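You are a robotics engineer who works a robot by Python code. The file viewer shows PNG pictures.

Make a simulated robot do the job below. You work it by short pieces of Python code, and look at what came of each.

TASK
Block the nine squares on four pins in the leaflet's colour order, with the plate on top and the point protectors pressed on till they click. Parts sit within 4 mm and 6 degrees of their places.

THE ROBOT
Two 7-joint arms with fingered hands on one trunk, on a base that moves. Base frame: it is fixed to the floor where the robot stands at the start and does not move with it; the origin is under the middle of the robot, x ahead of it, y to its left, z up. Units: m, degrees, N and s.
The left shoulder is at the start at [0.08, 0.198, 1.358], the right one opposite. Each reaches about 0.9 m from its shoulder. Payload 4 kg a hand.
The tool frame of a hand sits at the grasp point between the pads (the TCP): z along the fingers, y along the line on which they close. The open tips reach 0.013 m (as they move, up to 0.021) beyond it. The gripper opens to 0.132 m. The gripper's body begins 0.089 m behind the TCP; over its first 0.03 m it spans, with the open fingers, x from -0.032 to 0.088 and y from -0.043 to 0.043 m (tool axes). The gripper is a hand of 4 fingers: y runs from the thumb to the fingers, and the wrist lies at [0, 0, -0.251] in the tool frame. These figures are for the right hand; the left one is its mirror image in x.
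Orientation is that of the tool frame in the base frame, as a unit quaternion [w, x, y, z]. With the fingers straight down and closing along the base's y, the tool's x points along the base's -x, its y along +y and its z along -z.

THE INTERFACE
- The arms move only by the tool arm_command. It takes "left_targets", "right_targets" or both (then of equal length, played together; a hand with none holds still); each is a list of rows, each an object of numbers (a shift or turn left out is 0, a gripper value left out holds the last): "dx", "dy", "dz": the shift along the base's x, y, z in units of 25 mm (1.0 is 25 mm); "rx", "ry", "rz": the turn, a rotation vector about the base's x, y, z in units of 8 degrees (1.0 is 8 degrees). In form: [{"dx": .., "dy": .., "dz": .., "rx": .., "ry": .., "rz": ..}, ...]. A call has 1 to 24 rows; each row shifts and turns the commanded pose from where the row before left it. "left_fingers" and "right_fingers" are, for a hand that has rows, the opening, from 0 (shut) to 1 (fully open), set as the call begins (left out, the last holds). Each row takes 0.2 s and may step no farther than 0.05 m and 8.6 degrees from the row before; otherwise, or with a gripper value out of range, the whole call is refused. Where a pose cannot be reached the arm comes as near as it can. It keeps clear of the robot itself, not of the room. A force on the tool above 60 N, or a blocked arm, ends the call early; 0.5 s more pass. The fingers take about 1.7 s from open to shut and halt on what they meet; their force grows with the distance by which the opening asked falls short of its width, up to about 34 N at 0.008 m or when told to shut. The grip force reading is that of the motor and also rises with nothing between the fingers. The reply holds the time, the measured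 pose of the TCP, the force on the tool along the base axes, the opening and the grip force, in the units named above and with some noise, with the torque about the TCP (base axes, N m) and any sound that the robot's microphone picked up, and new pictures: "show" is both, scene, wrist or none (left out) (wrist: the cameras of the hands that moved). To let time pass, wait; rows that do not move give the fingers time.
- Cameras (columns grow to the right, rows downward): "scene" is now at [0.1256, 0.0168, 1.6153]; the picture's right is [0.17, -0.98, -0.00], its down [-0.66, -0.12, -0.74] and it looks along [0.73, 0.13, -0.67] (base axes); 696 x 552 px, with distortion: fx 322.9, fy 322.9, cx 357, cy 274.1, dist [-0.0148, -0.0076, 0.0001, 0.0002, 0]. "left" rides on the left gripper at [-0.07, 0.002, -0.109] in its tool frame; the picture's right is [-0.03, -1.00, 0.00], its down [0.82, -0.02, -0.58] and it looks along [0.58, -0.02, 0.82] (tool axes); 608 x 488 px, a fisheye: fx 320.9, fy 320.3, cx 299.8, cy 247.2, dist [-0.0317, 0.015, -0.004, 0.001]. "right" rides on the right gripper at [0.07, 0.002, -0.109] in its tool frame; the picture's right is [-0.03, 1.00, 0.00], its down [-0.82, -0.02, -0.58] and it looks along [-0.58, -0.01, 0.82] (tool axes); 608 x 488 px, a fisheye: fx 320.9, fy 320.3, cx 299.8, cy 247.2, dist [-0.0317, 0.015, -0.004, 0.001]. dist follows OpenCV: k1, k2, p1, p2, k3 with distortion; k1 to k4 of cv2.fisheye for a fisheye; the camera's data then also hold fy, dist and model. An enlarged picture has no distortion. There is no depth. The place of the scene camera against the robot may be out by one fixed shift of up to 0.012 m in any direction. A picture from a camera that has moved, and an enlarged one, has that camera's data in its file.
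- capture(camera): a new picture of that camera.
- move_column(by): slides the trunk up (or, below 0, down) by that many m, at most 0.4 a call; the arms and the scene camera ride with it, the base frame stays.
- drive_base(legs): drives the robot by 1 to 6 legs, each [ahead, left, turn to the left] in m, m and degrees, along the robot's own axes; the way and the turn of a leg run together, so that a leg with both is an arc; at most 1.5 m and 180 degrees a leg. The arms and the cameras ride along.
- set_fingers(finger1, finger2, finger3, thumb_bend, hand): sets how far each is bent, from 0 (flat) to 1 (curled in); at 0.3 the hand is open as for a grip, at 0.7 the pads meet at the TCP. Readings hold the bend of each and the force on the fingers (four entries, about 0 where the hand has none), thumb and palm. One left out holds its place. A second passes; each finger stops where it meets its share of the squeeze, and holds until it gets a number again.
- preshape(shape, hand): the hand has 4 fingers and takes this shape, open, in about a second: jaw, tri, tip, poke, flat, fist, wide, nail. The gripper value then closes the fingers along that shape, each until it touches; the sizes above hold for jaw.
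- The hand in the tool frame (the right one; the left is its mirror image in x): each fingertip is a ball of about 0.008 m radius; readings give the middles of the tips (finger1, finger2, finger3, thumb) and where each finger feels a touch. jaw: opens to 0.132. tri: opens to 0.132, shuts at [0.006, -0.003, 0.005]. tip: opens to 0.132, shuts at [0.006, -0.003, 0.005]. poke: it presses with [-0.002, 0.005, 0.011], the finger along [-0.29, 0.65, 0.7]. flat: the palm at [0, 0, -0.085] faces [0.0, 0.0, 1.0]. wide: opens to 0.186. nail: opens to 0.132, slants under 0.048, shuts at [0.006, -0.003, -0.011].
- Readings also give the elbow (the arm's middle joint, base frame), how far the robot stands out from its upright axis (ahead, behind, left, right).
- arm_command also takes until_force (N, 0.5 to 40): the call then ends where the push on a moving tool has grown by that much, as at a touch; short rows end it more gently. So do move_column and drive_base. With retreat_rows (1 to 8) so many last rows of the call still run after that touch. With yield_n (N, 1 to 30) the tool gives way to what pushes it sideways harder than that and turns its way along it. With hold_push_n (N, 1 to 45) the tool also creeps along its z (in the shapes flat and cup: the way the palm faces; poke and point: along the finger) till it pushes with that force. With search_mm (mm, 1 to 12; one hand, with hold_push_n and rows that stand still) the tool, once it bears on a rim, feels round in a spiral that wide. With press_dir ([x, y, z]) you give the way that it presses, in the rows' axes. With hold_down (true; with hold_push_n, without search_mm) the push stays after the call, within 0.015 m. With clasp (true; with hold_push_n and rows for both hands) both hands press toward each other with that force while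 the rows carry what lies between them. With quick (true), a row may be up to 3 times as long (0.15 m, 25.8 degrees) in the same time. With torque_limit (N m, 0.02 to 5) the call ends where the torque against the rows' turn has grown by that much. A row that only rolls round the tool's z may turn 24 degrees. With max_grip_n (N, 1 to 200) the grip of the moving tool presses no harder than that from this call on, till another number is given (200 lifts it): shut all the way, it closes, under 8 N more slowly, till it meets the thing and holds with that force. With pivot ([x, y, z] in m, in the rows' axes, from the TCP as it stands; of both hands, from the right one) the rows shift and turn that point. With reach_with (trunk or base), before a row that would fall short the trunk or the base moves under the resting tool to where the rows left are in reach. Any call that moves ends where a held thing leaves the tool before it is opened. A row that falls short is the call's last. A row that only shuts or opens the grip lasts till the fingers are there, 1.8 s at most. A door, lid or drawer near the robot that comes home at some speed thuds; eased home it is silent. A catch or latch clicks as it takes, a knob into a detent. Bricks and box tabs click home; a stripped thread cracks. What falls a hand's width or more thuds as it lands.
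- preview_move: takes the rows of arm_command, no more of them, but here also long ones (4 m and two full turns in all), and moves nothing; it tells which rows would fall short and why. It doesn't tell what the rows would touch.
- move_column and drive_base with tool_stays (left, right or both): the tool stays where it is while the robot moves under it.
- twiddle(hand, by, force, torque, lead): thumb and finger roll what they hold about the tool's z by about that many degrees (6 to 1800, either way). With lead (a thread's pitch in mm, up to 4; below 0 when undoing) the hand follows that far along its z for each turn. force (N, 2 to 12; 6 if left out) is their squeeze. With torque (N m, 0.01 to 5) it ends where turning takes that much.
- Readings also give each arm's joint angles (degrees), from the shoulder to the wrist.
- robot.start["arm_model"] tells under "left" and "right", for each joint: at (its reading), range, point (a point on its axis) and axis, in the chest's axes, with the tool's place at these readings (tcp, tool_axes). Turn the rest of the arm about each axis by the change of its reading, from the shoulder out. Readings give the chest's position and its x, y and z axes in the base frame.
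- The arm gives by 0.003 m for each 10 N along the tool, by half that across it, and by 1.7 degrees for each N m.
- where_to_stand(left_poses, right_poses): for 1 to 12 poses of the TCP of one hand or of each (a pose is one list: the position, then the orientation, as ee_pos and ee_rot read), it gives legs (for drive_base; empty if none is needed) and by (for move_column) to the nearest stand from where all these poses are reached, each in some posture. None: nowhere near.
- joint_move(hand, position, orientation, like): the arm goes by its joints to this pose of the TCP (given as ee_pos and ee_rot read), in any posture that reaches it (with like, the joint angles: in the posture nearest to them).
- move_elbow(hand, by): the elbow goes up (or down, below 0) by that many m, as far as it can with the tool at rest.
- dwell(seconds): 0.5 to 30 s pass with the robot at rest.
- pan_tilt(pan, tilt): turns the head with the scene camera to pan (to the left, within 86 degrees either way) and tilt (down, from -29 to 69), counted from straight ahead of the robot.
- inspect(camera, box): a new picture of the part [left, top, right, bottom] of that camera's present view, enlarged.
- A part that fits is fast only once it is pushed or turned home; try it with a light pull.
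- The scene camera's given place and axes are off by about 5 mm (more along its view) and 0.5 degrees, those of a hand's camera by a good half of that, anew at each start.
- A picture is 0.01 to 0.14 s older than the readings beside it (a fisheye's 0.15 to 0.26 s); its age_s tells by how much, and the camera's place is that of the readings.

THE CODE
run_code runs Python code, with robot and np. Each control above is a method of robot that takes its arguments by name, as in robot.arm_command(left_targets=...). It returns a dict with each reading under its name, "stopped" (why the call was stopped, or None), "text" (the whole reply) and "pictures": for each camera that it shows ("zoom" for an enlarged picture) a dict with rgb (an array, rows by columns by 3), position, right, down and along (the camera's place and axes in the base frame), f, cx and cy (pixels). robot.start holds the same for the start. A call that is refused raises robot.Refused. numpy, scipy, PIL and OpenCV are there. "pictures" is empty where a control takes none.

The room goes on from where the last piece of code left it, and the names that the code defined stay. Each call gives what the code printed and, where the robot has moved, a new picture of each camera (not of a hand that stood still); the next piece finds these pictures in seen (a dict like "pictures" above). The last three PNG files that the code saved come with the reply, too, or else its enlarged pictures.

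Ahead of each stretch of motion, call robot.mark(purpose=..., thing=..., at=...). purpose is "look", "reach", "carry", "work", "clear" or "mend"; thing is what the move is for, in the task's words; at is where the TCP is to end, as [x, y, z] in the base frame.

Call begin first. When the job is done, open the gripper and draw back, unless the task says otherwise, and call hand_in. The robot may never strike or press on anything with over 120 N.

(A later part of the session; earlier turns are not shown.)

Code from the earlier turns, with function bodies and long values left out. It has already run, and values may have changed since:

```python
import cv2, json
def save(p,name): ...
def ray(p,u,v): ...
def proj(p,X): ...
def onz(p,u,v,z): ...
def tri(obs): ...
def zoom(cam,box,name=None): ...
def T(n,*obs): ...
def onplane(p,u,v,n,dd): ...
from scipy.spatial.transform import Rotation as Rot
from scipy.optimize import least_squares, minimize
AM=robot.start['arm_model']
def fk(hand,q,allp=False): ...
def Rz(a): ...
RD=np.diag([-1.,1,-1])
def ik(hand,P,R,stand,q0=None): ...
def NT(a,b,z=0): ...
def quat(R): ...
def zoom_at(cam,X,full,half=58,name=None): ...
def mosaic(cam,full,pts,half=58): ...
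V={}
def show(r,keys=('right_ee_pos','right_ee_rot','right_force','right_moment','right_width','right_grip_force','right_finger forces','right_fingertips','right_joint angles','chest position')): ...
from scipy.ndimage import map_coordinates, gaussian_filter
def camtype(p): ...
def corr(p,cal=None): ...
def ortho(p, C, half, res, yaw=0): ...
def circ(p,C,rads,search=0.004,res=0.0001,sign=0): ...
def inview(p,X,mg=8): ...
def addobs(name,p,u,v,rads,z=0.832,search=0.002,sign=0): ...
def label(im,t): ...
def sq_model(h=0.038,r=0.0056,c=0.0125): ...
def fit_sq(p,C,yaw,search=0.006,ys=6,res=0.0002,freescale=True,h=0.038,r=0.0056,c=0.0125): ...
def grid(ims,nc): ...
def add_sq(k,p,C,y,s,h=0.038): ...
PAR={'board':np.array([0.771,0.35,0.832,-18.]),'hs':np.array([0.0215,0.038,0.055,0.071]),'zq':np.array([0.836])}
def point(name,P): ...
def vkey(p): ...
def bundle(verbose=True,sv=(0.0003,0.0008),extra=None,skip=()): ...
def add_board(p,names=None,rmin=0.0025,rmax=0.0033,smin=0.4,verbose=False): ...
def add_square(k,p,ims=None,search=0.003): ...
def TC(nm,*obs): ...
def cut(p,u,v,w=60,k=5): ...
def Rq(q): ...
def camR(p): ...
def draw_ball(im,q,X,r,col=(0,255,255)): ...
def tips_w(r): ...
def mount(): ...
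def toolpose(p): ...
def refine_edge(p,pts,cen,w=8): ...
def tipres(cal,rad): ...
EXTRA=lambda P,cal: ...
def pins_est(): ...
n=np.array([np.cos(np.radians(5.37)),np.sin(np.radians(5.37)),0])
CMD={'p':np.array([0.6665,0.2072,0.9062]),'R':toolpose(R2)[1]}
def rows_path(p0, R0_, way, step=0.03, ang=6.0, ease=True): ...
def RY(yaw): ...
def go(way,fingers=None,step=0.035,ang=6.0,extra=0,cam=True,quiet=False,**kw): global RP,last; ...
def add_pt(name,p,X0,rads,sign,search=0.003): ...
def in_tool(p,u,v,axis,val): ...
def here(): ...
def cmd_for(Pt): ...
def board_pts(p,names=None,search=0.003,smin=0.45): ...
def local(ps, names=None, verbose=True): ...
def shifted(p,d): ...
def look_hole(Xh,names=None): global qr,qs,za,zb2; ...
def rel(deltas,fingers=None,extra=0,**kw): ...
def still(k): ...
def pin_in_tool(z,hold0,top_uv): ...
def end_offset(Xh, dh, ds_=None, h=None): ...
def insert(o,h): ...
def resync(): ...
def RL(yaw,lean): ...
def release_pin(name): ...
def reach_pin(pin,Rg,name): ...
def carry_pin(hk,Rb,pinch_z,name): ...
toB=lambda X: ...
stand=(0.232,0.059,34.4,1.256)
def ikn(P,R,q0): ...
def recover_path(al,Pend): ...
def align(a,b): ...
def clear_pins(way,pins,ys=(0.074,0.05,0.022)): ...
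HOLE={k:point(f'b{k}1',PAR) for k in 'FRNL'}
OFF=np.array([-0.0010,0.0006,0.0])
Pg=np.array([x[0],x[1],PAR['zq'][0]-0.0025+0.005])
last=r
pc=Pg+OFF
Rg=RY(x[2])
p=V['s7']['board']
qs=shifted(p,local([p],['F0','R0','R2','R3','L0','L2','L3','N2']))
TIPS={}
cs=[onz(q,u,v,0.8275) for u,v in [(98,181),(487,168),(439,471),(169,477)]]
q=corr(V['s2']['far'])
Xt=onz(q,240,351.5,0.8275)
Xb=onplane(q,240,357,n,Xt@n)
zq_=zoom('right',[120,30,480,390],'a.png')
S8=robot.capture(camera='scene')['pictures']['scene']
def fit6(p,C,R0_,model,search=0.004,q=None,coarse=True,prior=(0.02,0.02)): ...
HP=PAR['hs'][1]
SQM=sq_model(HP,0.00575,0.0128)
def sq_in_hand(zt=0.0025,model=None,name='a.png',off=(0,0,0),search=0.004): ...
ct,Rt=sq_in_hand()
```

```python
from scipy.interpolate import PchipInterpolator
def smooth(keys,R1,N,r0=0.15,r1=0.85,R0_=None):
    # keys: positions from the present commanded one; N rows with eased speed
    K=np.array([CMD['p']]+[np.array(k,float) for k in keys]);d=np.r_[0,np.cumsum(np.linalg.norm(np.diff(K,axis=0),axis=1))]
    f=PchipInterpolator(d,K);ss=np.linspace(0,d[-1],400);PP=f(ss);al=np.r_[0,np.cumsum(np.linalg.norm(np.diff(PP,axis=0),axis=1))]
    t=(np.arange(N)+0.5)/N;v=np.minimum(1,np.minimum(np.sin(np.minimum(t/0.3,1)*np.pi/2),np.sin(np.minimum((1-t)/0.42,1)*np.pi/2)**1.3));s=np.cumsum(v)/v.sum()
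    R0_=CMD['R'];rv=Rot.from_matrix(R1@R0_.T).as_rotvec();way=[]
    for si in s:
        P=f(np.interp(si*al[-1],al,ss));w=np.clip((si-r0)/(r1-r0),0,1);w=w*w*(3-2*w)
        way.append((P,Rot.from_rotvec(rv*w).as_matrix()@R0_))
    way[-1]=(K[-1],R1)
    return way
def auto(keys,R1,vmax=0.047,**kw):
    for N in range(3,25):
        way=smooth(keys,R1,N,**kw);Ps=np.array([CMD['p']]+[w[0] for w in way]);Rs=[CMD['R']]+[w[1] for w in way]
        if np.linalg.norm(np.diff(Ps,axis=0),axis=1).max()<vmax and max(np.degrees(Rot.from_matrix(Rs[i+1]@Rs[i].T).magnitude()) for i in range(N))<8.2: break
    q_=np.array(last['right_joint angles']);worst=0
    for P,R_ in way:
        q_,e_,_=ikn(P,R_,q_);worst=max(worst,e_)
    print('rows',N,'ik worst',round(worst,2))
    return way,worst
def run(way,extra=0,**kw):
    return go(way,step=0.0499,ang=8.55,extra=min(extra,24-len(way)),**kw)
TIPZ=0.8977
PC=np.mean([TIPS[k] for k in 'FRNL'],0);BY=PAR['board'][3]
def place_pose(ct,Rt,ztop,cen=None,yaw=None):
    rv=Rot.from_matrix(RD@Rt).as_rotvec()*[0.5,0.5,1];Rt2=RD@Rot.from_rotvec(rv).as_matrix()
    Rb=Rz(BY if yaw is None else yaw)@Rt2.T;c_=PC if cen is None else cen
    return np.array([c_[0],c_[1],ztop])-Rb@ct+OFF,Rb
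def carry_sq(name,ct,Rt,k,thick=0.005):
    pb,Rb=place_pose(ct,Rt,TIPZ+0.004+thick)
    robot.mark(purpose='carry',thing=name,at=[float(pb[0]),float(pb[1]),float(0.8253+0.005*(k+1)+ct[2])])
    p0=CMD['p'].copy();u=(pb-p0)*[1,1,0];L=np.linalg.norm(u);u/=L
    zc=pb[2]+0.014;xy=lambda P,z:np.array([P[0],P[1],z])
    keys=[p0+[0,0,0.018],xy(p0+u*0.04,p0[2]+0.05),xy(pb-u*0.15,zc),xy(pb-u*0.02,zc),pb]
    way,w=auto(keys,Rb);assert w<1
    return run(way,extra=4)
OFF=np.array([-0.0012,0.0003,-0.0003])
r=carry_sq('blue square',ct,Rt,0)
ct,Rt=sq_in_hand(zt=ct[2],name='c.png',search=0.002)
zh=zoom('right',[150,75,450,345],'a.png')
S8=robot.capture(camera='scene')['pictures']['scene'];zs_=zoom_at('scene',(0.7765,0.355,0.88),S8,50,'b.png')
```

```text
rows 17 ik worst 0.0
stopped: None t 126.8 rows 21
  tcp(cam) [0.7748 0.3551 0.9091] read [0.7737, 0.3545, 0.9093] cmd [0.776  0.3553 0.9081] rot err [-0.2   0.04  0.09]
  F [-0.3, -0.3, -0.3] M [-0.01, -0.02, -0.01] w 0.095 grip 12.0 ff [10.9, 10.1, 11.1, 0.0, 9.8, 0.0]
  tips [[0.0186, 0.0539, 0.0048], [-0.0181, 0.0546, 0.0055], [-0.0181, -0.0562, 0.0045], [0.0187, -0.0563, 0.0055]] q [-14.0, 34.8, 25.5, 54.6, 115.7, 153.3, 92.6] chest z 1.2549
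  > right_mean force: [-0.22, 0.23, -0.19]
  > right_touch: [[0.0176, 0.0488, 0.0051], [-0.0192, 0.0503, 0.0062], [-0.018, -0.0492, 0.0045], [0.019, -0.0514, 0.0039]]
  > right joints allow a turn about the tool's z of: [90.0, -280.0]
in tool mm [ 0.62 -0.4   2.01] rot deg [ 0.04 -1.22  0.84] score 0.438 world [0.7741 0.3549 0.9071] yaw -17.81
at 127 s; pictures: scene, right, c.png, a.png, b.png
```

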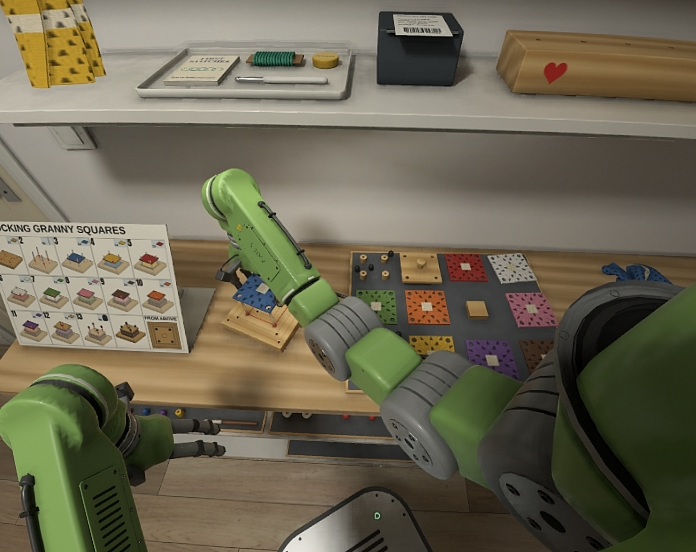

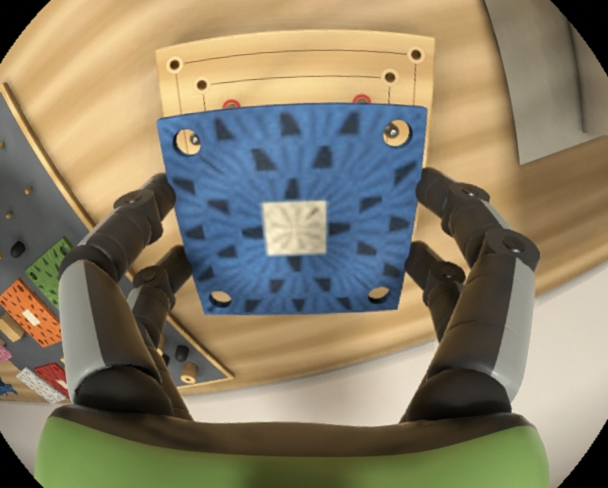

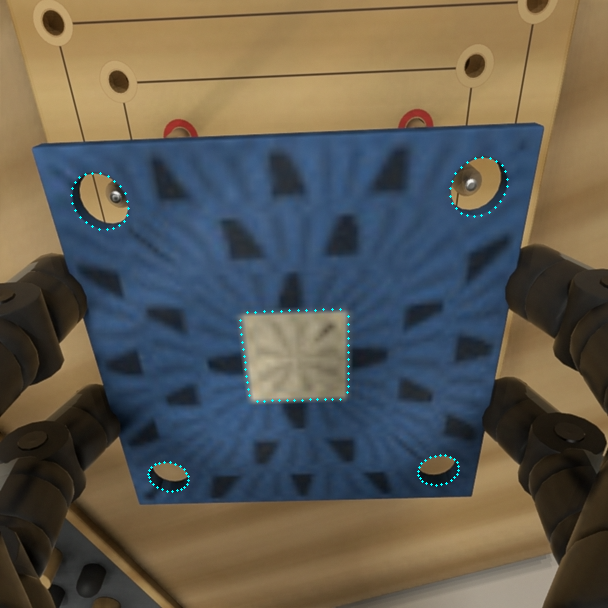

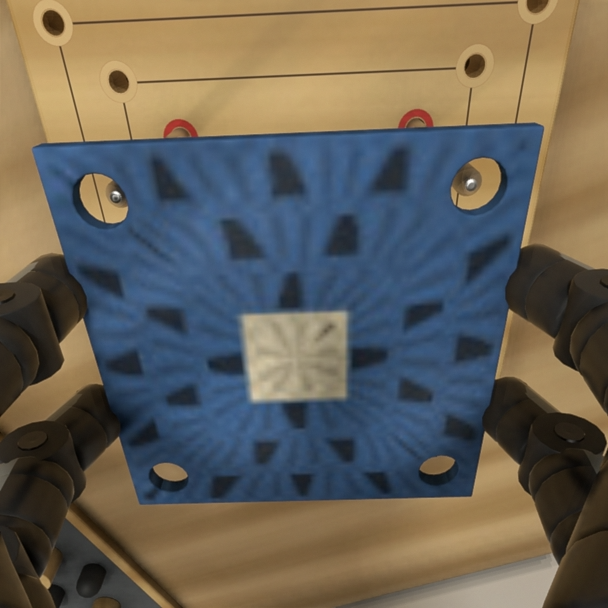

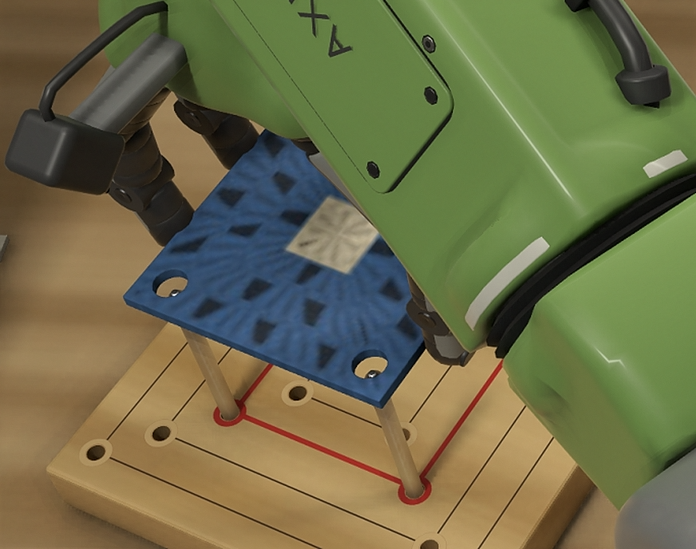

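```python
def hover_offset(ct,Rt,cen=None):
    p=zoom('right',[160,30,440,140]);d=local([p],['N2','N3','L2','L3']);P_,R_=toolpose(p)
    c_=P_+d+R_@ct;Rs_=R_@Rt;yw=np.degrees(np.arctan2(Rs_[1,0],Rs_[0,0]))
    cen=PC if cen is None else cen
    print('square-pins mm',((c_-cen)*1e3).round(2),'yaw err',round(yw-BY,2));return c_-cen,yw-BY,d
o,yw,d=hover_offset(ct,Rt)
q=shifted(zh,d)
for k,uv in {'N':(116,197),'L':(471,184)}.items(): print(k,'tip seen - hole',((onz(q,*uv,TIPZ)-HOLE[k])*1e3).round(2))
def lower_sq(o,yw,ct,k,gap=0.0005):
    # square top now at TIPZ+o[2]; finger tips must stay above the board
    ztop_now=PC[2]+o[2];ztop_end=max(0.8253+0.005*(k+1)+gap,0.8253+0.0015+(0.0135-ct[2]))
    p1=CMD['p']+[-o[0],-o[1],-0.001];Rn=Rz(-yw)@CMD['R'];D=ztop_now-ztop_end-0.001
    zs=[0.003,0.007,0.012];x=0.012
    while D-x>0.018: x+=0.012;zs.append(x)
    zs+=[x+(D-x)*0.55,x+(D-x)*0.88,D]
    return go([(p1,Rn)]+[(p1-[0,0,z_],Rn) for z_ in zs],until_force=3)
r=lower_sq(o,yw,ct,0)
zh=zoom('right',[150,75,450,345],'a.png');zs_=zoom_at('scene',(0.7765,0.355,0.85),S8,50,'b.png')
```

```text
local ['N2', 'N3', 'L2', 'L3'] [ 0.81  0.25 -0.74] rms 0.023 r 3.03
square-pins mm [-1.32  0.27  8.88] yaw err 0.03
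N tip seen - hole [-0.14  0.06 72.41]
L tip seen - hole [-0.02  0.18 72.41]
stopped: None t 130.6 rows 11
  tcp(cam) [0.7785 0.3549 0.84  ] read [0.7786, 0.3547, 0.8413] cmd [0.7773 0.355  0.84  ] rot err [-0.11 -0.05  0.15]
  F [-0.7, 0.1, 0.6] M [0.03, -0.01, 0.02] w 0.0948 grip 12.4 ff [10.8, 10.1, 11.3, 0.0, 9.5, 0.0]
  tips [[0.0186, 0.0539, 0.0048], [-0.0181, 0.0546, 0.0055], [-0.0181, -0.0562, 0.0045], [0.0187, -0.0563, 0.0055]] q [-13.8, 36.8, 12.5, 57.6, 129.1, 136.1, 105.8] chest z 1.2549
  > right_touch: [[0.0173, 0.0493, 0.0051], [-0.0195, 0.0501, 0.0057], [-0.0181, -0.0497, 0.0046], [0.0201, -0.0512, 0.0043]]
  > right joints allow a turn about the tool's z of: [60.0, -290.0]
at 131 s; pictures: scene, right, a.png, b.png
```

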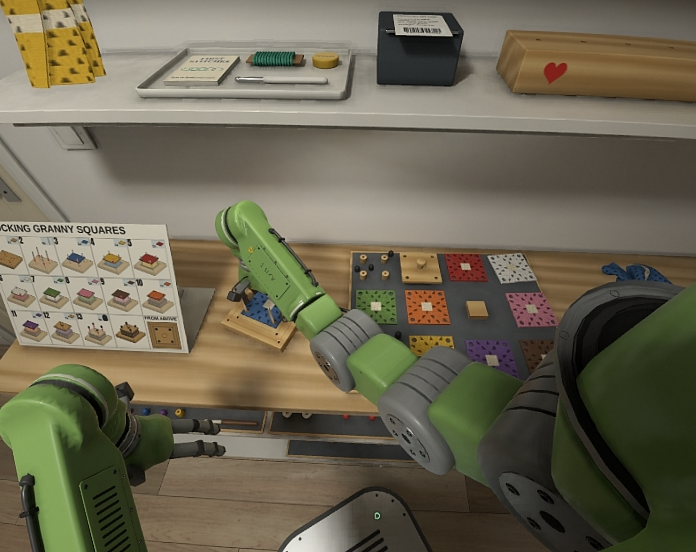

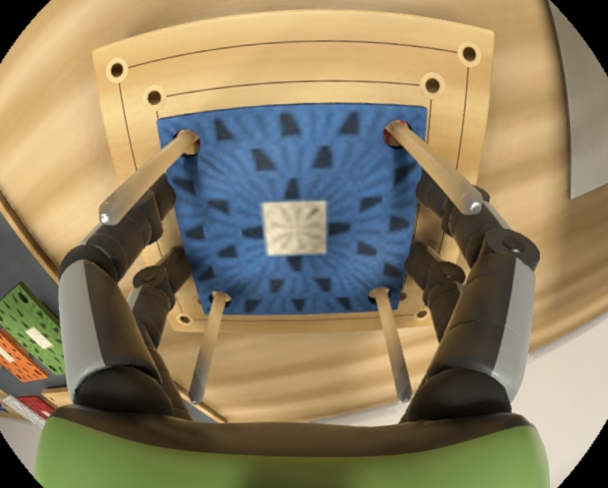

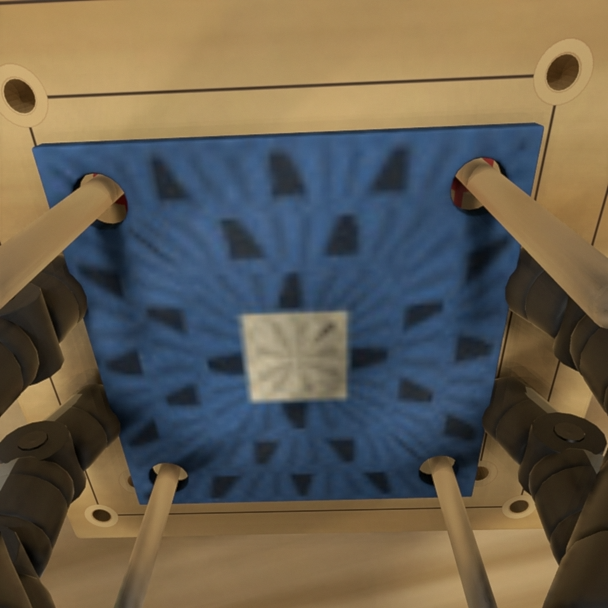

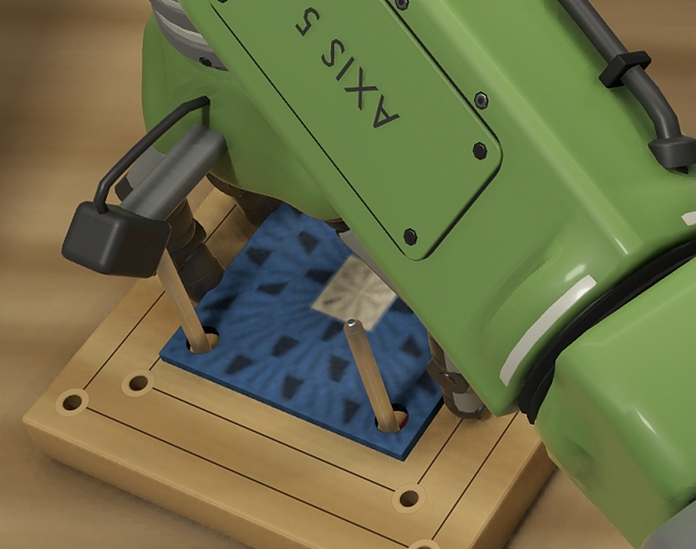

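```python
p=zoom('right',[90,30,500,130]);d=local([p],['N2','N3','L2','L3']);P_,R_=toolpose(p);print('final offset mm',((P_+d+R_@ct-PC)*1e3).round(2))
OFFP=np.array([-0.0018,-0.0005,0.0003]);OFFB=np.array([-0.0008,0.0,0.0])
def release_sq(name,opening=0.85):
    p0=CMD['p'].copy();Rc=CMD['R'];zt=0.919
    robot.mark(purpose='clear',thing=name,at=[float(p0[0]),float(p0[1]),zt])
    D=zt-p0[2];way=still(2)+[(p0+[0,0,D*s],Rc) for s in ((0.15,0.5,0.85,1) if D>0.05 else (0.3,0.8,1))]
    r=run(way,fingers=opening,quiet=True);print('released',r['stopped'],r['right_width'],r['right_ee_pos'],[l for l in r['text'].split('\n') if 'sound' in l or 'hear' in l])
def reach_sq(k,opening=0.85):
    x=PAR['q:'+k];Pg=np.array([x[0],x[1],PAR['zq'][0]+0.0022]);pc=Pg+OFFP;Rg=RY(x[2])
    robot.mark(purpose='reach',thing=k+' square',at=list(map(float,Pg)))
    p0=CMD['p'].copy();u=(pc-p0)*[1,1,0];L=np.linalg.norm(u);u/=L;xy=lambda P,z:np.array([P[0],P[1],z])
    keys=[xy(p0+u*0.13,0.919),xy(pc-u*0.045,0.878),pc+[0,0,0.024],pc]
    way,w=auto(keys,Rg,r1=0.8);assert w<1
    return run(way,extra=2,fingers=opening)
release_sq('blue square')
r=reach_sq('yellow')
ct,Rt=sq_in_hand()
S8=robot.capture(camera='scene')['pictures']['scene'];zs_=zoom_at('scene',(0.7765,0.355,0.85),S8,50,'b.png')
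```

```text
local ['N2', 'N3', 'L2', 'L3'] [ 0.   -0.4   1.13] rms 0.027 r 2.96
final offset mm [  1.56  -0.58 -58.39]
released None 0.1123 [0.7774, 0.3551, 0.9215] []
rows 14 ik worst 0.0
stopped: None t 135.4 rows 16
  tcp(cam) [0.72   0.0816 0.9018] read [0.7189, 0.0811, 0.9024] cmd [ 0.688  -0.0433  0.83  ] rot err [-0.2  -0.07 -4.07]
  F [-0.5, 0.0, 0.3] M [0.01, 0.0, -0.03] w 0.1123 grip 0.0 ff [0.0, 0.0, 0.0, 0.1, 0.0, 0.1]
  tips [[0.018, 0.064, 0.0049], [-0.0186, 0.0626, 0.0058], [-0.0187, -0.0643, 0.0055], [0.0184, -0.0652, 0.0061]] q [9.8, -38.8, 91.0, 64.2, 111.8, 157.2, 45.2] chest z 1.2569
  > right hand out of reach, approached as far as the arm can: row 8 (row 8: the arm would meet the robot's body; short by 0.006 m and 1.0 degrees)
  > right joints allow a turn about the tool's z of: [130.0, 0.0]
in tool mm [-6.81  3.27 -1.97] rot deg [-2.98 -1.88 -2.69] score 0.204 world [0.7268 0.085  0.9037] yaw -1.28
at 135 s; pictures: scene, right, a.png, b.png
```

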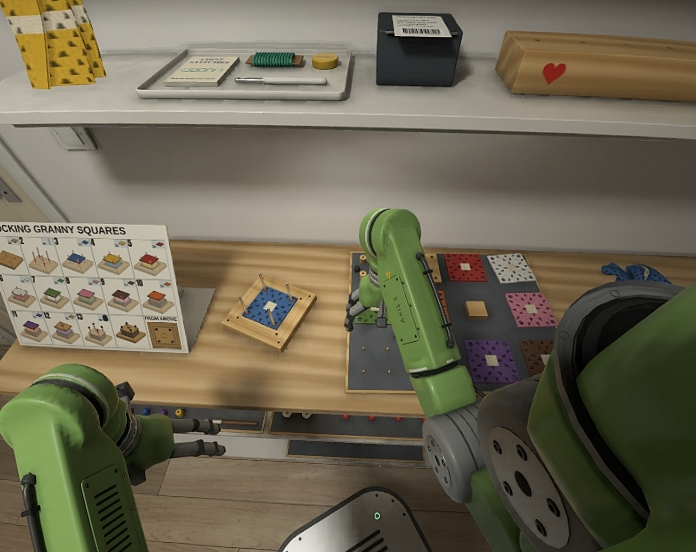

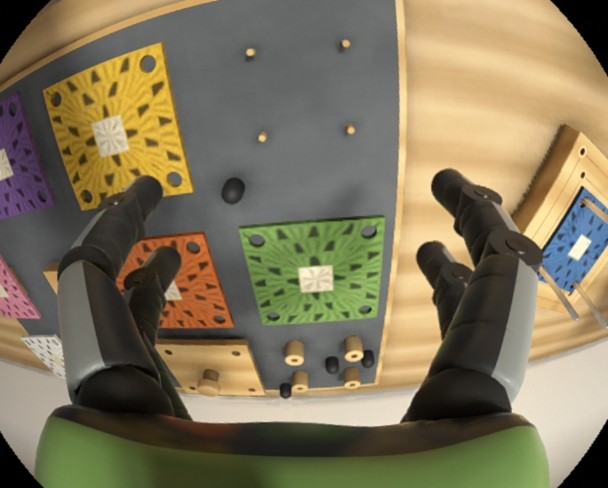

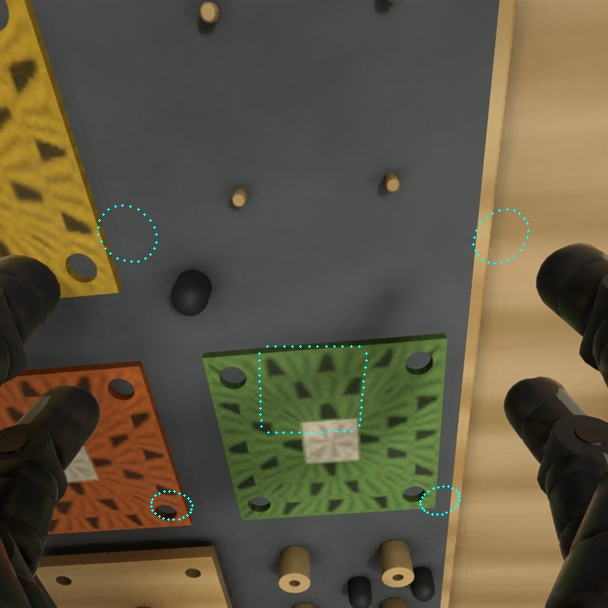

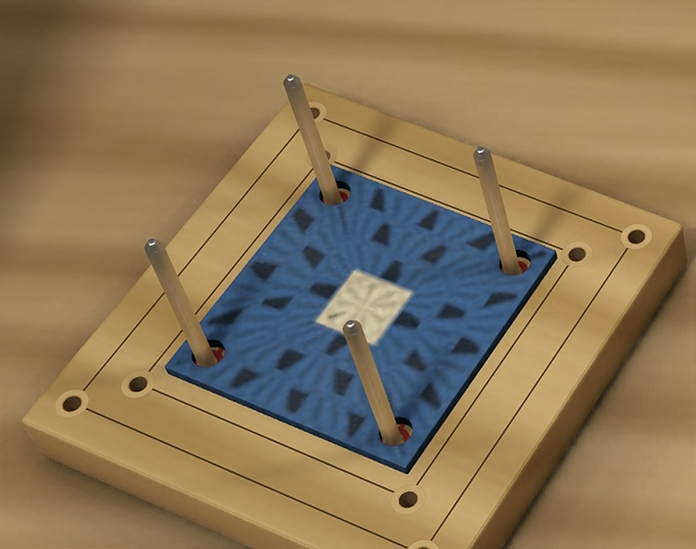

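```python
print(last['text'])
def resync_all(off=(-0.0005,0,0)):
    P_,R_=here();CMD['p']=(P_+np.array(last['right_ee_pos']))/2+off;CMD['R']=R_
resync_all()
for k in ('yellow','purple','brown'):
    x=PAR['q:'+k];Pg=np.array([x[0],x[1],0.83]);Rg=RY(x[2])
    rows=rows_path(CMD['p'],CMD['R'],[(np.array([0.76,x[1]*0.5,0.87]),Rg),(Pg+[0,0,0.025],Rg),(Pg,Rg)],0.05,8)
    print(k,robot.preview_move(right_targets=rows)['text'])
    print(robot.where_to_stand(right_poses=[list(Pg)+quat(Rg),list(Pg+[0,0,0.03])+quat(Rg),[0.7765,0.355,0.84]+quat(RY(-18)),[0.7765,0.355,0.92]+quat(RY(-18))])['text'])
```

```text
clock: 135.4
left_ee_pos: [0.4146, 0.4008, 0.907]
left_ee_rot: [-0.001, -0.295, 0.955, 0.0]
left_force: [0.2, 0.5, 0.3]
left_moment: [0.01, -0.01, 0.03]
left_width: 0.132
left_grip_force: 0.0
left_shape: jaw
left_bend: [0.3, 0.3, 0.3, 0.3]
left_finger forces: [0.1, 0.0, 0.1, 0.1, 0.1, 0.0]
left_fingertips: [[-0.018, 0.0737, 0.0052], [0.0179, 0.074, 0.0046], [0.0183, -0.0745, 0.005], [-0.0181, -0.074, 0.0042]]
left_joint angles: [-3.7, -60.5, 93.4, 84.0, 109.8, 159.6, -156.5]
left_elbow: [0.1638, 0.2519, 1.0558]
right_ee_pos: [0.7189, 0.0811, 0.9024]
right_ee_rot: [0.001, -0.011, 1.0, 0.0]
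right_force: [-0.5, 0.0, 0.3]
right_moment: [0.01, 0.0, -0.03]
right_width: 0.1123
right_grip_force: 0.0
right_shape: jaw
right_bend: [0.36, 0.36, 0.36, 0.36]
right_finger forces: [0.0, 0.0, 0.0, 0.1, 0.0, 0.1]
right_fingertips: [[0.018, 0.064, 0.0049], [-0.0186, 0.0626, 0.0058], [-0.0187, -0.0643, 0.0055], [0.0184, -0.0652, 0.0061]]
right_joint angles: [9.8, -38.8, 91.0, 64.2, 111.8, 157.2, 45.2]
right_elbow: [0.4544, -0.0375, 1.051]
right hand out of reach, approached as far as the arm can: row 8 (row 8: the arm would meet the robot's body; short by 0.006 m and 1.0 degrees)
right joints allow a turn about the tool's z of: [130.0, 0.0]
trunk travel left (down, up): [-0.665, 0.175]
robot x, y, heading: [0.231, 0.0546, 34.3]
stands out: [0.481, 0.275, 0.275, 0.336]
chest position: [0.2331, 0.0582, 1.2569]
chest axes: [[0.8252, 0.5648, -0.0014], [-0.5648, 0.8252, 0.0], [0.0012, 0.0008, 1.0]]
head pan, tilt: [-28.0, 49.9]
yellow right hand would fall short: row 4 (row 4: the arm would meet the robot's body; short by 0.011 m and 0.0 degrees; another posture of the arm reaches the last pose; with reach_with the robot looks for a place from which the rows are in reach)
right fingertips at the last pose, as now bent (base frame): [[0.664, 0.019, 0.824], [0.7, 0.022, 0.823], [0.712, -0.104, 0.823], [0.675, -0.109, 0.822]]
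legs: [[0.075, 0.075, 0.0]]
by: 0.0
purple every row is in reach
right fingertips at the last pose, as now bent (base frame): [[0.667, -0.11, 0.824], [0.703, -0.107, 0.823], [0.715, -0.233, 0.823], [0.678, -0.238, 0.822]]
legs: [[0.075, 0.075, 0.0]]
by: 0.0
brown every row is in reach
right fingertips at the last pose, as now bent (base frame): [[0.681, -0.235, 0.824], [0.717, -0.232, 0.823], [0.73, -0.359, 0.823], [0.693, -0.363, 0.822]]
legs: [[0.075, 0.075, 0.0]]
by: 0.0
at 135 s; pictures: scene
```

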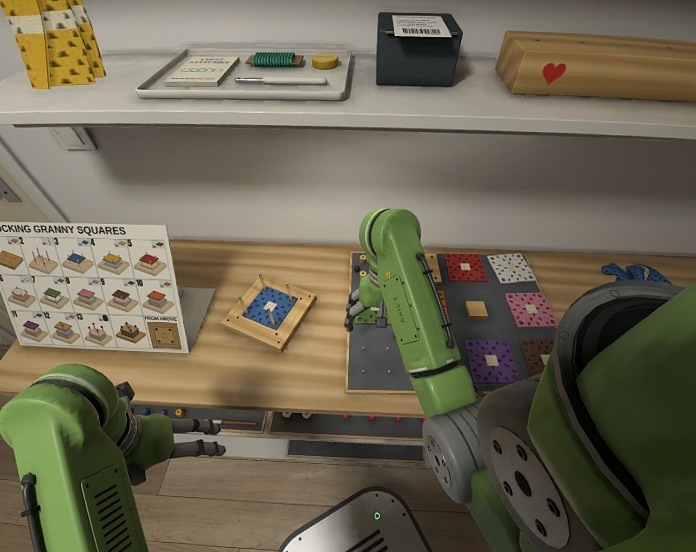

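```python
x=PAR['q:yellow'];Pg=np.array([x[0],x[1],0.83]);Rg=RY(x[2])
def pv(keys,step=0.05):
    rows=rows_path(CMD['p'],CMD['R'],keys,step,8)
    t=robot.preview_move(right_targets=rows)['text'].split('\n')[0];return len(rows),t
for nm,via in [('low direct',[(0.73,0.06,0.86),(0.70,0.0,0.85)]),('wide',[(0.78,0.02,0.87),(0.76,-0.04,0.85)]),('wider',[(0.82,0.02,0.86),(0.78,-0.043,0.85)]),('via purple',[(0.78,0.0,0.87),(0.72,-0.10,0.85)])]:
    keys=[(np.array(v),Rg) for v in via]+[(Pg+[0,0,0.02],Rg),(Pg,Rg)]
    print(nm,pv(keys))
    print('   +back',pv(keys+[(Pg+[0,0,0.018],Rg),(np.array([0.76,0.02,0.865]),Rg),(np.array([0.79,0.2,0.92]),RY(-10)),(np.array([0.7765,0.355,0.92]),RY(-18))],0.08))
```

```text
low direct (5, "right hand would fall short: row 4 (row 4: the arm would meet the robot's body; short by 0.042 m and 0.0 degrees; another posture of the arm reaches the last pose; with reach_with the robot looks for a place from which the rows are in reach)")
   +back (12, "right hand would fall short: row 3 (row 3: the arm would meet the robot's body; short by 0.042 m and 0.0 degrees; another posture of the arm reaches the last pose; with reach_with the robot looks for a place from which the rows are in reach)")
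wide (7, "right hand would fall short: row 6 (row 6: the arm would meet the robot's body; short by 0.022 m and 0.0 degrees; another posture of the arm reaches the last pose; with reach_with the robot looks for a place from which the rows are in reach)")
   +back (13, "right hand would fall short: row 4 (row 4: the arm would meet the robot's body; short by 0.022 m and 0.0 degrees; another posture of the arm reaches the last pose; with reach_with the robot looks for a place from which the rows are in reach)")
wider (8, "right hand would fall short: row 7 (row 7: the arm would meet the robot's body; short by 0.022 m and 0.0 degrees; another posture of the arm reaches the last pose; with reach_with the robot looks for a place from which the rows are in reach)")
   +back (14, "right hand would fall short: row 5 (row 5: the arm would meet the robot's body; short by 0.021 m and 0.0 degrees; another posture of the arm reaches the last pose; with reach_with the robot looks for a place from which the rows are in reach)")
via purple (9, "right hand would fall short: row 6 (row 6: the arm would meet the robot's body; short by 0.007 m and 0.0 degrees; another posture of the arm reaches the last pose; with reach_with the robot looks for a place from which the rows are in reach)")
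   +back (14, "right hand would fall short: row 4 (row 4: the arm would meet the robot's body; short by 0.008 m and 0.0 degrees; another posture of the arm reaches the last pose; with reach_with the robot looks for a place from which the rows are in reach)")
at 135 s; pictures: scene
```

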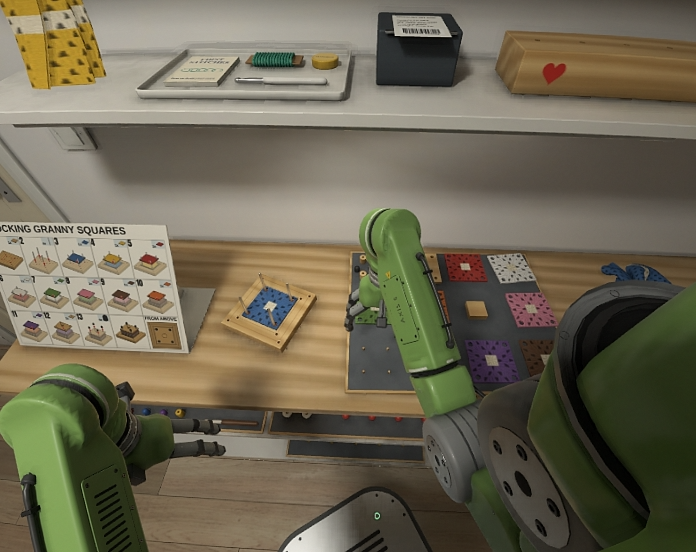

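```python
def ik_j6(P,R,zc,j6):
    x_,y_,h,_=stand;Pc=Rz(-h)@(np.array(P)-[x_,y_,zc]);Rc=Rz(-h)@R
    lo,hi=np.array(AM['right']['range']).T;q0=np.array([30,-20,60,80,110,j6-1,20.])
    def f(q):
        p,r=fk('right',q);return np.r_[(p-Pc)*1000,Rot.from_matrix(r@Rc.T).as_rotvec()*300,(q[5]-j6)*0.05]
    s=least_squares(f,q0,bounds=(lo,hi));return s.x.round(),round(np.linalg.norm(s.fun[:6]),1)
for zc in (1.257,1.28,1.30,1.32):
    print(zc)
    for nm,P,yaw in [('yellow',(0.69,-0.043,0.83),5),('yellow up',(0.69,-0.043,0.85),5),('white',(0.98,-0.27,0.83),13),('red',(0.968,-0.143,0.83),5),('board',(0.7765,0.355,0.84),-18)]:
        print('   ',nm,ik_j6(P,RY(yaw),zc,163),ik_j6(P,RY(yaw),zc,145))
```

```text
1.257
    yellow (array([ 31., -34.,  53.,  99., 107., 163.,  15.]), np.float64(0.0)) (array([ 31., -46.,  71.,  86., 122., 145.,  31.]), np.float64(0.0))
    yellow up (array([ 31., -40.,  65.,  93., 107., 163.,  15.]), np.float64(0.0)) (array([ 31., -51.,  81.,  81., 122., 145.,  31.]), np.float64(0.0))
    white (array([ 55.,  63., -12.,  42., 143., 114.,  19.]), np.float64(0.1)) (array([ 55.,  63., -12.,  42., 143., 114.,  19.]), np.float64(0.1))
    red (array([ 43.,  50., -12.,  66., 132., 132.,  28.]), np.float64(0.0)) (array([ 43.,  50., -12.,  66., 132., 132.,  28.]), np.float64(0.0))
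    board (array([-14.,  48., -12.,  72., 127., 138., 104.]), np.float64(0.0)) (array([-14.,  48., -12.,  72., 127., 138., 104.]), np.float64(0.0))
1.28
    yellow (array([ 31., -26.,  37., 107., 107., 163.,  15.]), np.float64(0.0)) (array([ 31., -39.,  59.,  92., 122., 145.,  31.]), np.float64(0.0))
    yellow up (array([ 31., -33.,  51., 100., 107., 163.,  15.]), np.float64(0.0)) (array([ 31., -45.,  70.,  87., 122., 145.,  31.]), np.float64(0.0))
    white (array([ 55.,  64., -12.,  35., 147., 106.,  23.]), np.float64(0.1)) (array([ 55.,  64., -12.,  35., 147., 106.,  23.]), np.float64(0.1))
    red (array([ 43.,  50., -12.,  63., 136., 125.,  32.]), np.float64(0.0)) (array([ 43.,  50., -12.,  63., 136., 125.,  32.]), np.float64(0.0))
    board (array([-14.,  47., -12.,  69., 132., 132., 108.]), np.float64(0.0)) (array([-14.,  47., -12.,  69., 132., 132., 108.]), np.float64(0.0))
1.3
    yellow (array([ 31., -15.,  16., 117., 107., 163.,  15.]), np.float64(0.0)) (array([ 31., -33.,  46.,  98., 122., 145.,  31.]), np.float64(0.0))
    yellow up (array([ 31., -26.,  37., 107., 107., 163.,  15.]), np.float64(0.0)) (array([ 31., -39.,  59.,  92., 122., 145.,  31.]), np.float64(0.0))
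    white (array([ 55.,  68., -12.,  24., 151.,  95.,  28.]), np.float64(0.6)) (array([ 55.,  68., -12.,  23., 151.,  95.,  28.]), np.float64(0.5))
    red (array([ 43.,  49., -12.,  60., 139., 120.,  36.]), np.float64(0.0)) (array([ 43.,  49., -12.,  60., 139., 120.,  36.]), np.float64(0.0))
    board (array([-14.,  47., -12.,  66., 135., 126., 112.]), np.float64(0.0)) (array([-14.,  47., -12.,  66., 135., 126., 112.]), np.float64(0.0))
1.32
    yellow (array([ 31.,  -1., -12., 129., 113., 156.,  21.]), np.float64(0.0)) (array([ 31., -24.,  30., 105., 122., 145.,  31.]), np.float64(0.0))
    yellow up (array([ 31., -15.,  16., 117., 107., 163.,  15.]), np.float64(0.0)) (array([ 31., -33.,  46.,  98., 122., 145.,  31.]), np.float64(0.0))
    white (array([ 55.,  68., -12.,  19., 154.,  89.,  31.]), np.float64(5.7)) (array([ 55.,  68., -12.,  19., 154.,  89.,  31.]), np.float64(5.7))
    red (array([ 43.,  50., -12.,  56., 142., 114.,  39.]), np.float64(0.1)) (array([ 43.,  50., -12.,  56., 142., 114.,  39.]), np.float64(0.0))
    board (array([-14.,  47., -12.,  63., 139., 121., 115.]), np.float64(0.0)) (array([-14.,  47., -12.,  63., 139., 120., 115.]), np.float64(0.0))
at 135 s; pictures: none, as the robot has not moved
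```

```python
robot.mark(purpose='reach',thing='yellow square',at=list(map(float,Pg)))
r=robot.move_column(by=0.05,tool_stays='right');last=r;show(r,keys=('right_ee_pos','right_joint angles','chest position'))
RP=robot.capture(camera='right')['pictures']['right'];resync_all();stand=(0.232,0.059,34.4,r['chest position'][2])
pc=np.array([x[0],x[1],PAR['zq'][0]+0.0022])+OFFP
way,w=auto([np.array([0.705,0.0,0.87]),pc+[0,0,0.024],pc],Rg,r0=0,r1=0.7)
rows=rows_path(CMD['p'],CMD['R'],way,0.0499,8.55)
t=robot.preview_move(right_targets=rows)['text'];print(t)
if t.startswith('every'):
    r=run(way,extra=2);ct,Rt=sq_in_hand()
```

```text
stopped: None t 136.8
   right_ee_pos [0.7179, 0.0807, 0.901]
   right_joint angles [9.7, -35.4, 78.8, 69.7, 119.1, 148.6, 52.7]
   chest position [0.232, 0.0582, 1.3013]
rows 5 ik worst 0.0
every row is in reach
right fingertips at the last pose, as now bent (base frame): [[0.664, 0.02, 0.826], [0.7, 0.022, 0.825], [0.712, -0.104, 0.825], [0.676, -0.109, 0.824]]
stopped: None t 138.3 rows 7
  tcp(cam) [ 0.6902 -0.0433  0.8308] read [0.6897, -0.0427, 0.8314] cmd [ 0.688  -0.0433  0.83  ] rot err [0.43 0.21 0.11]
  F [-0.6, 0.4, 0.9] M [-0.01, 0.0, 0.0] w 0.1123 grip 0.1 ff [0.0, 0.0, 0.0, 0.0, 0.1, 0.1]
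  tips [[0.018, 0.064, 0.0049], [-0.0186, 0.0626, 0.0058], [-0.0187, -0.0643, 0.0055], [0.0184, -0.0652, 0.0061]] q [31.3, -41.3, 60.6, 88.0, 128.9, 136.9, 35.9] chest z 1.299
  > right_mean force: [0.25, 0.07, -0.37]
  > right joints allow a turn about the tool's z of: [150.0, -10.0]
in tool mm [0.26 0.65 2.94] rot deg [-0.6  -0.33 -0.23] score 0.45 world [ 0.6898 -0.0426  0.8279] yaw 5.3
at 138 s; pictures: scene, right, left, a.png
```

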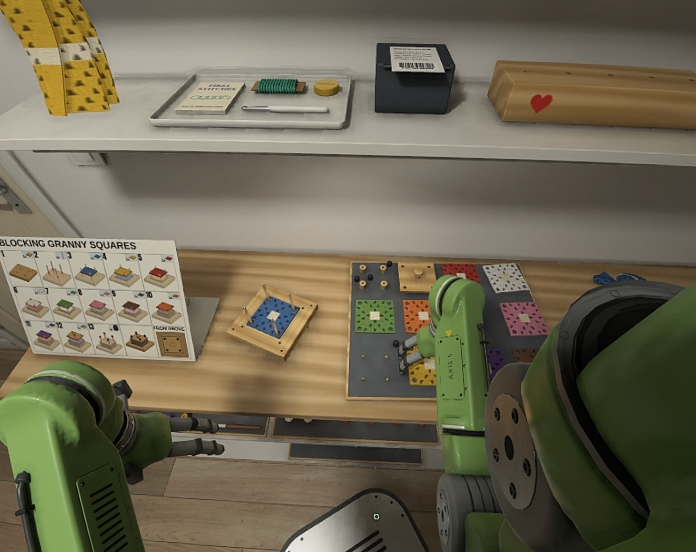

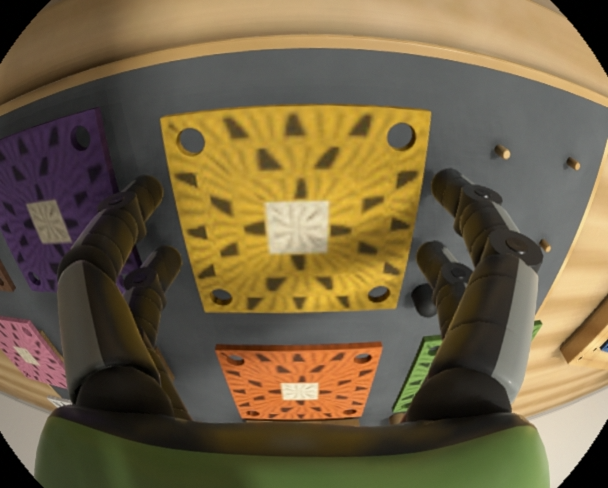

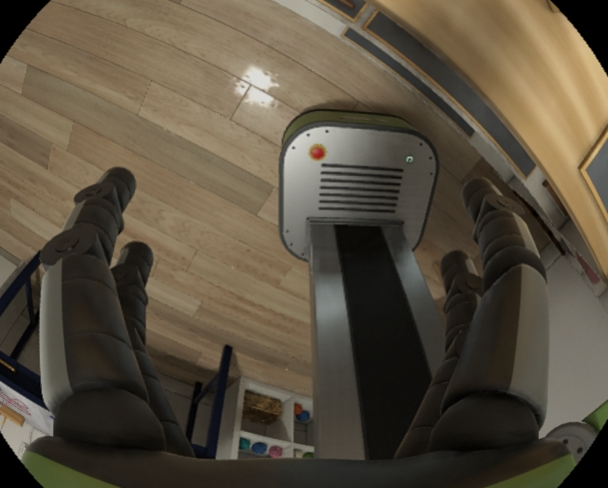

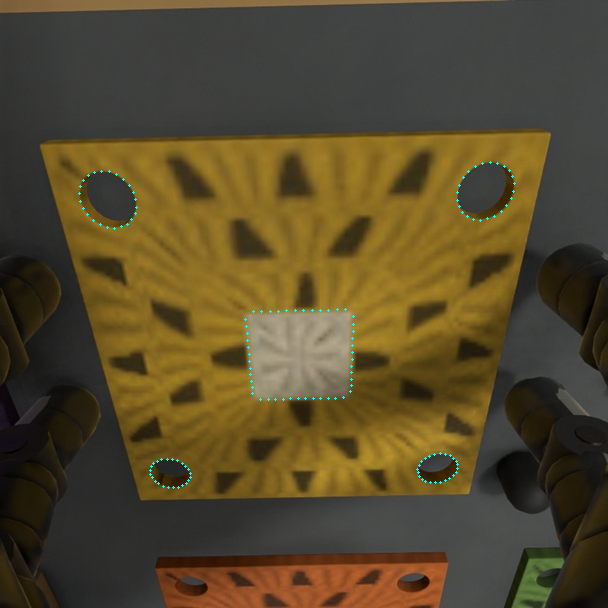

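```python
def checked(way):
    rows=rows_path(CMD['p'],CMD['R'],way,0.0499,8.55)
    t=robot.preview_move(right_targets=rows)['text']
    if not t.startswith('every'): raise RuntimeError(t)
    return way
def grip_sq(ct0):
    r=go([],fingers=0.0,extra=3,max_grip_n=12,quiet=True)
    print('grip',r['stopped'],r['right_width'],r['right_finger forces'],r.get('right_touch'))
    assert 0.09<r['right_width']<0.1 and min(np.array(r['right_finger forces'])[[0,1,2,4]])>3
    return sq_in_hand(zt=ct0[2],search=0.002,name='c.png')
def carry_sq(name,ct,Rt,k,thick=0.005,via=None):
    global OFF
    OFF=OFFB
    pb,Rb=place_pose(ct,Rt,TIPZ+0.004+thick)
    robot.mark(purpose='carry',thing=name,at=[float(pb[0]),float(pb[1]),float(max(0.84,0.8253+0.005*(k+1)+ct[2]))])
    p0=CMD['p'].copy();u=(pb-p0)*[1,1,0];L=np.linalg.norm(u);u/=L
    zc=pb[2]+0.013;xy=lambda P,z:np.array([P[0],P[1],z])
    keys=[p0+[0,0,0.016],xy(p0+u*0.04,p0[2]+0.05) if via is None else np.array(via),xy(pb-u*0.15,zc),xy(pb-u*0.02,zc),pb]
    way,w=auto(keys,Rb)
    return run(checked(way),extra=3)
def hover_look(ct):
    ct,Rt=sq_in_hand(zt=ct[2],name='a.png',search=0.002)
    o,yw,d=hover_offset(ct,Rt)
    Sx=robot.capture(camera='scene')['pictures']['scene'];zoom_at('scene',(0.7765,0.355,0.88),Sx,50,'b.png')
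    return ct,Rt,o,yw
ct,Rt=grip_sq(ct)
r=carry_sq('yellow square',ct,Rt,1,via=(0.735,0.01,0.872))
ct,Rt,o,yw=hover_look(ct)
```

```text
grip None 0.0946 [10.6, 10.0, 11.3, 0.0, 9.4, 0.1] [[0.0178, 0.0484, 0.0046], [-0.0184, 0.0485, 0.0051], [-0.0179, -0.051, 0.0049], [0.019, -0.0507, 0.0042]]
in tool mm [ 0.15 -0.33  2.21] rot deg [-0.1  -0.42  0.5 ] score 0.446 world [ 0.6903 -0.0435  0.8286] yaw 6.0
rows 14 ik worst 0.0
stopped: None t 144.9 rows 17
  tcp(cam) [0.7758 0.3542 0.9089] read [0.776, 0.3543, 0.9097] cmd [0.7757 0.3551 0.9089] rot err [0.31 0.16 0.41]
  F [0.4, -0.3, -0.3] M [0.0, -0.03, 0.02] w 0.0945 grip 11.5 ff [10.6, 10.0, 11.1, 0.0, 9.5, 0.1]
  tips [[0.0173, 0.0536, 0.0041], [-0.0176, 0.055, 0.0053], [-0.0178, -0.056, 0.0051], [0.0185, -0.056, 0.0064]] q [-13.9, 31.9, 24.9, 50.6, 129.0, 136.7, 104.9] chest z 1.3103
  > right_mean force: [0.09, -0.04, -0.03]
  > right_touch: [[0.0181, 0.0482, 0.0051], [-0.0176, 0.0485, 0.0048], [-0.0179, -0.0502, 0.0055], [0.019, -0.0506, 0.0045]]
  > right joints allow a turn about the tool's z of: [70.0, -290.0]
in tool mm [-0.1  -0.46  2.54] rot deg [-0.1  -0.55  0.47] score 0.404 world [0.7757 0.3538 0.9064] yaw -17.46
local ['N2', 'N3', 'L2', 'L3'] [0.27 1.65 1.02] rms 0.024 r 3.0
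square-pins mm [-0.23  0.55  9.91] yaw err 0.38
at 145 s; pictures: scene, right, c.png, a.png, b.png
```

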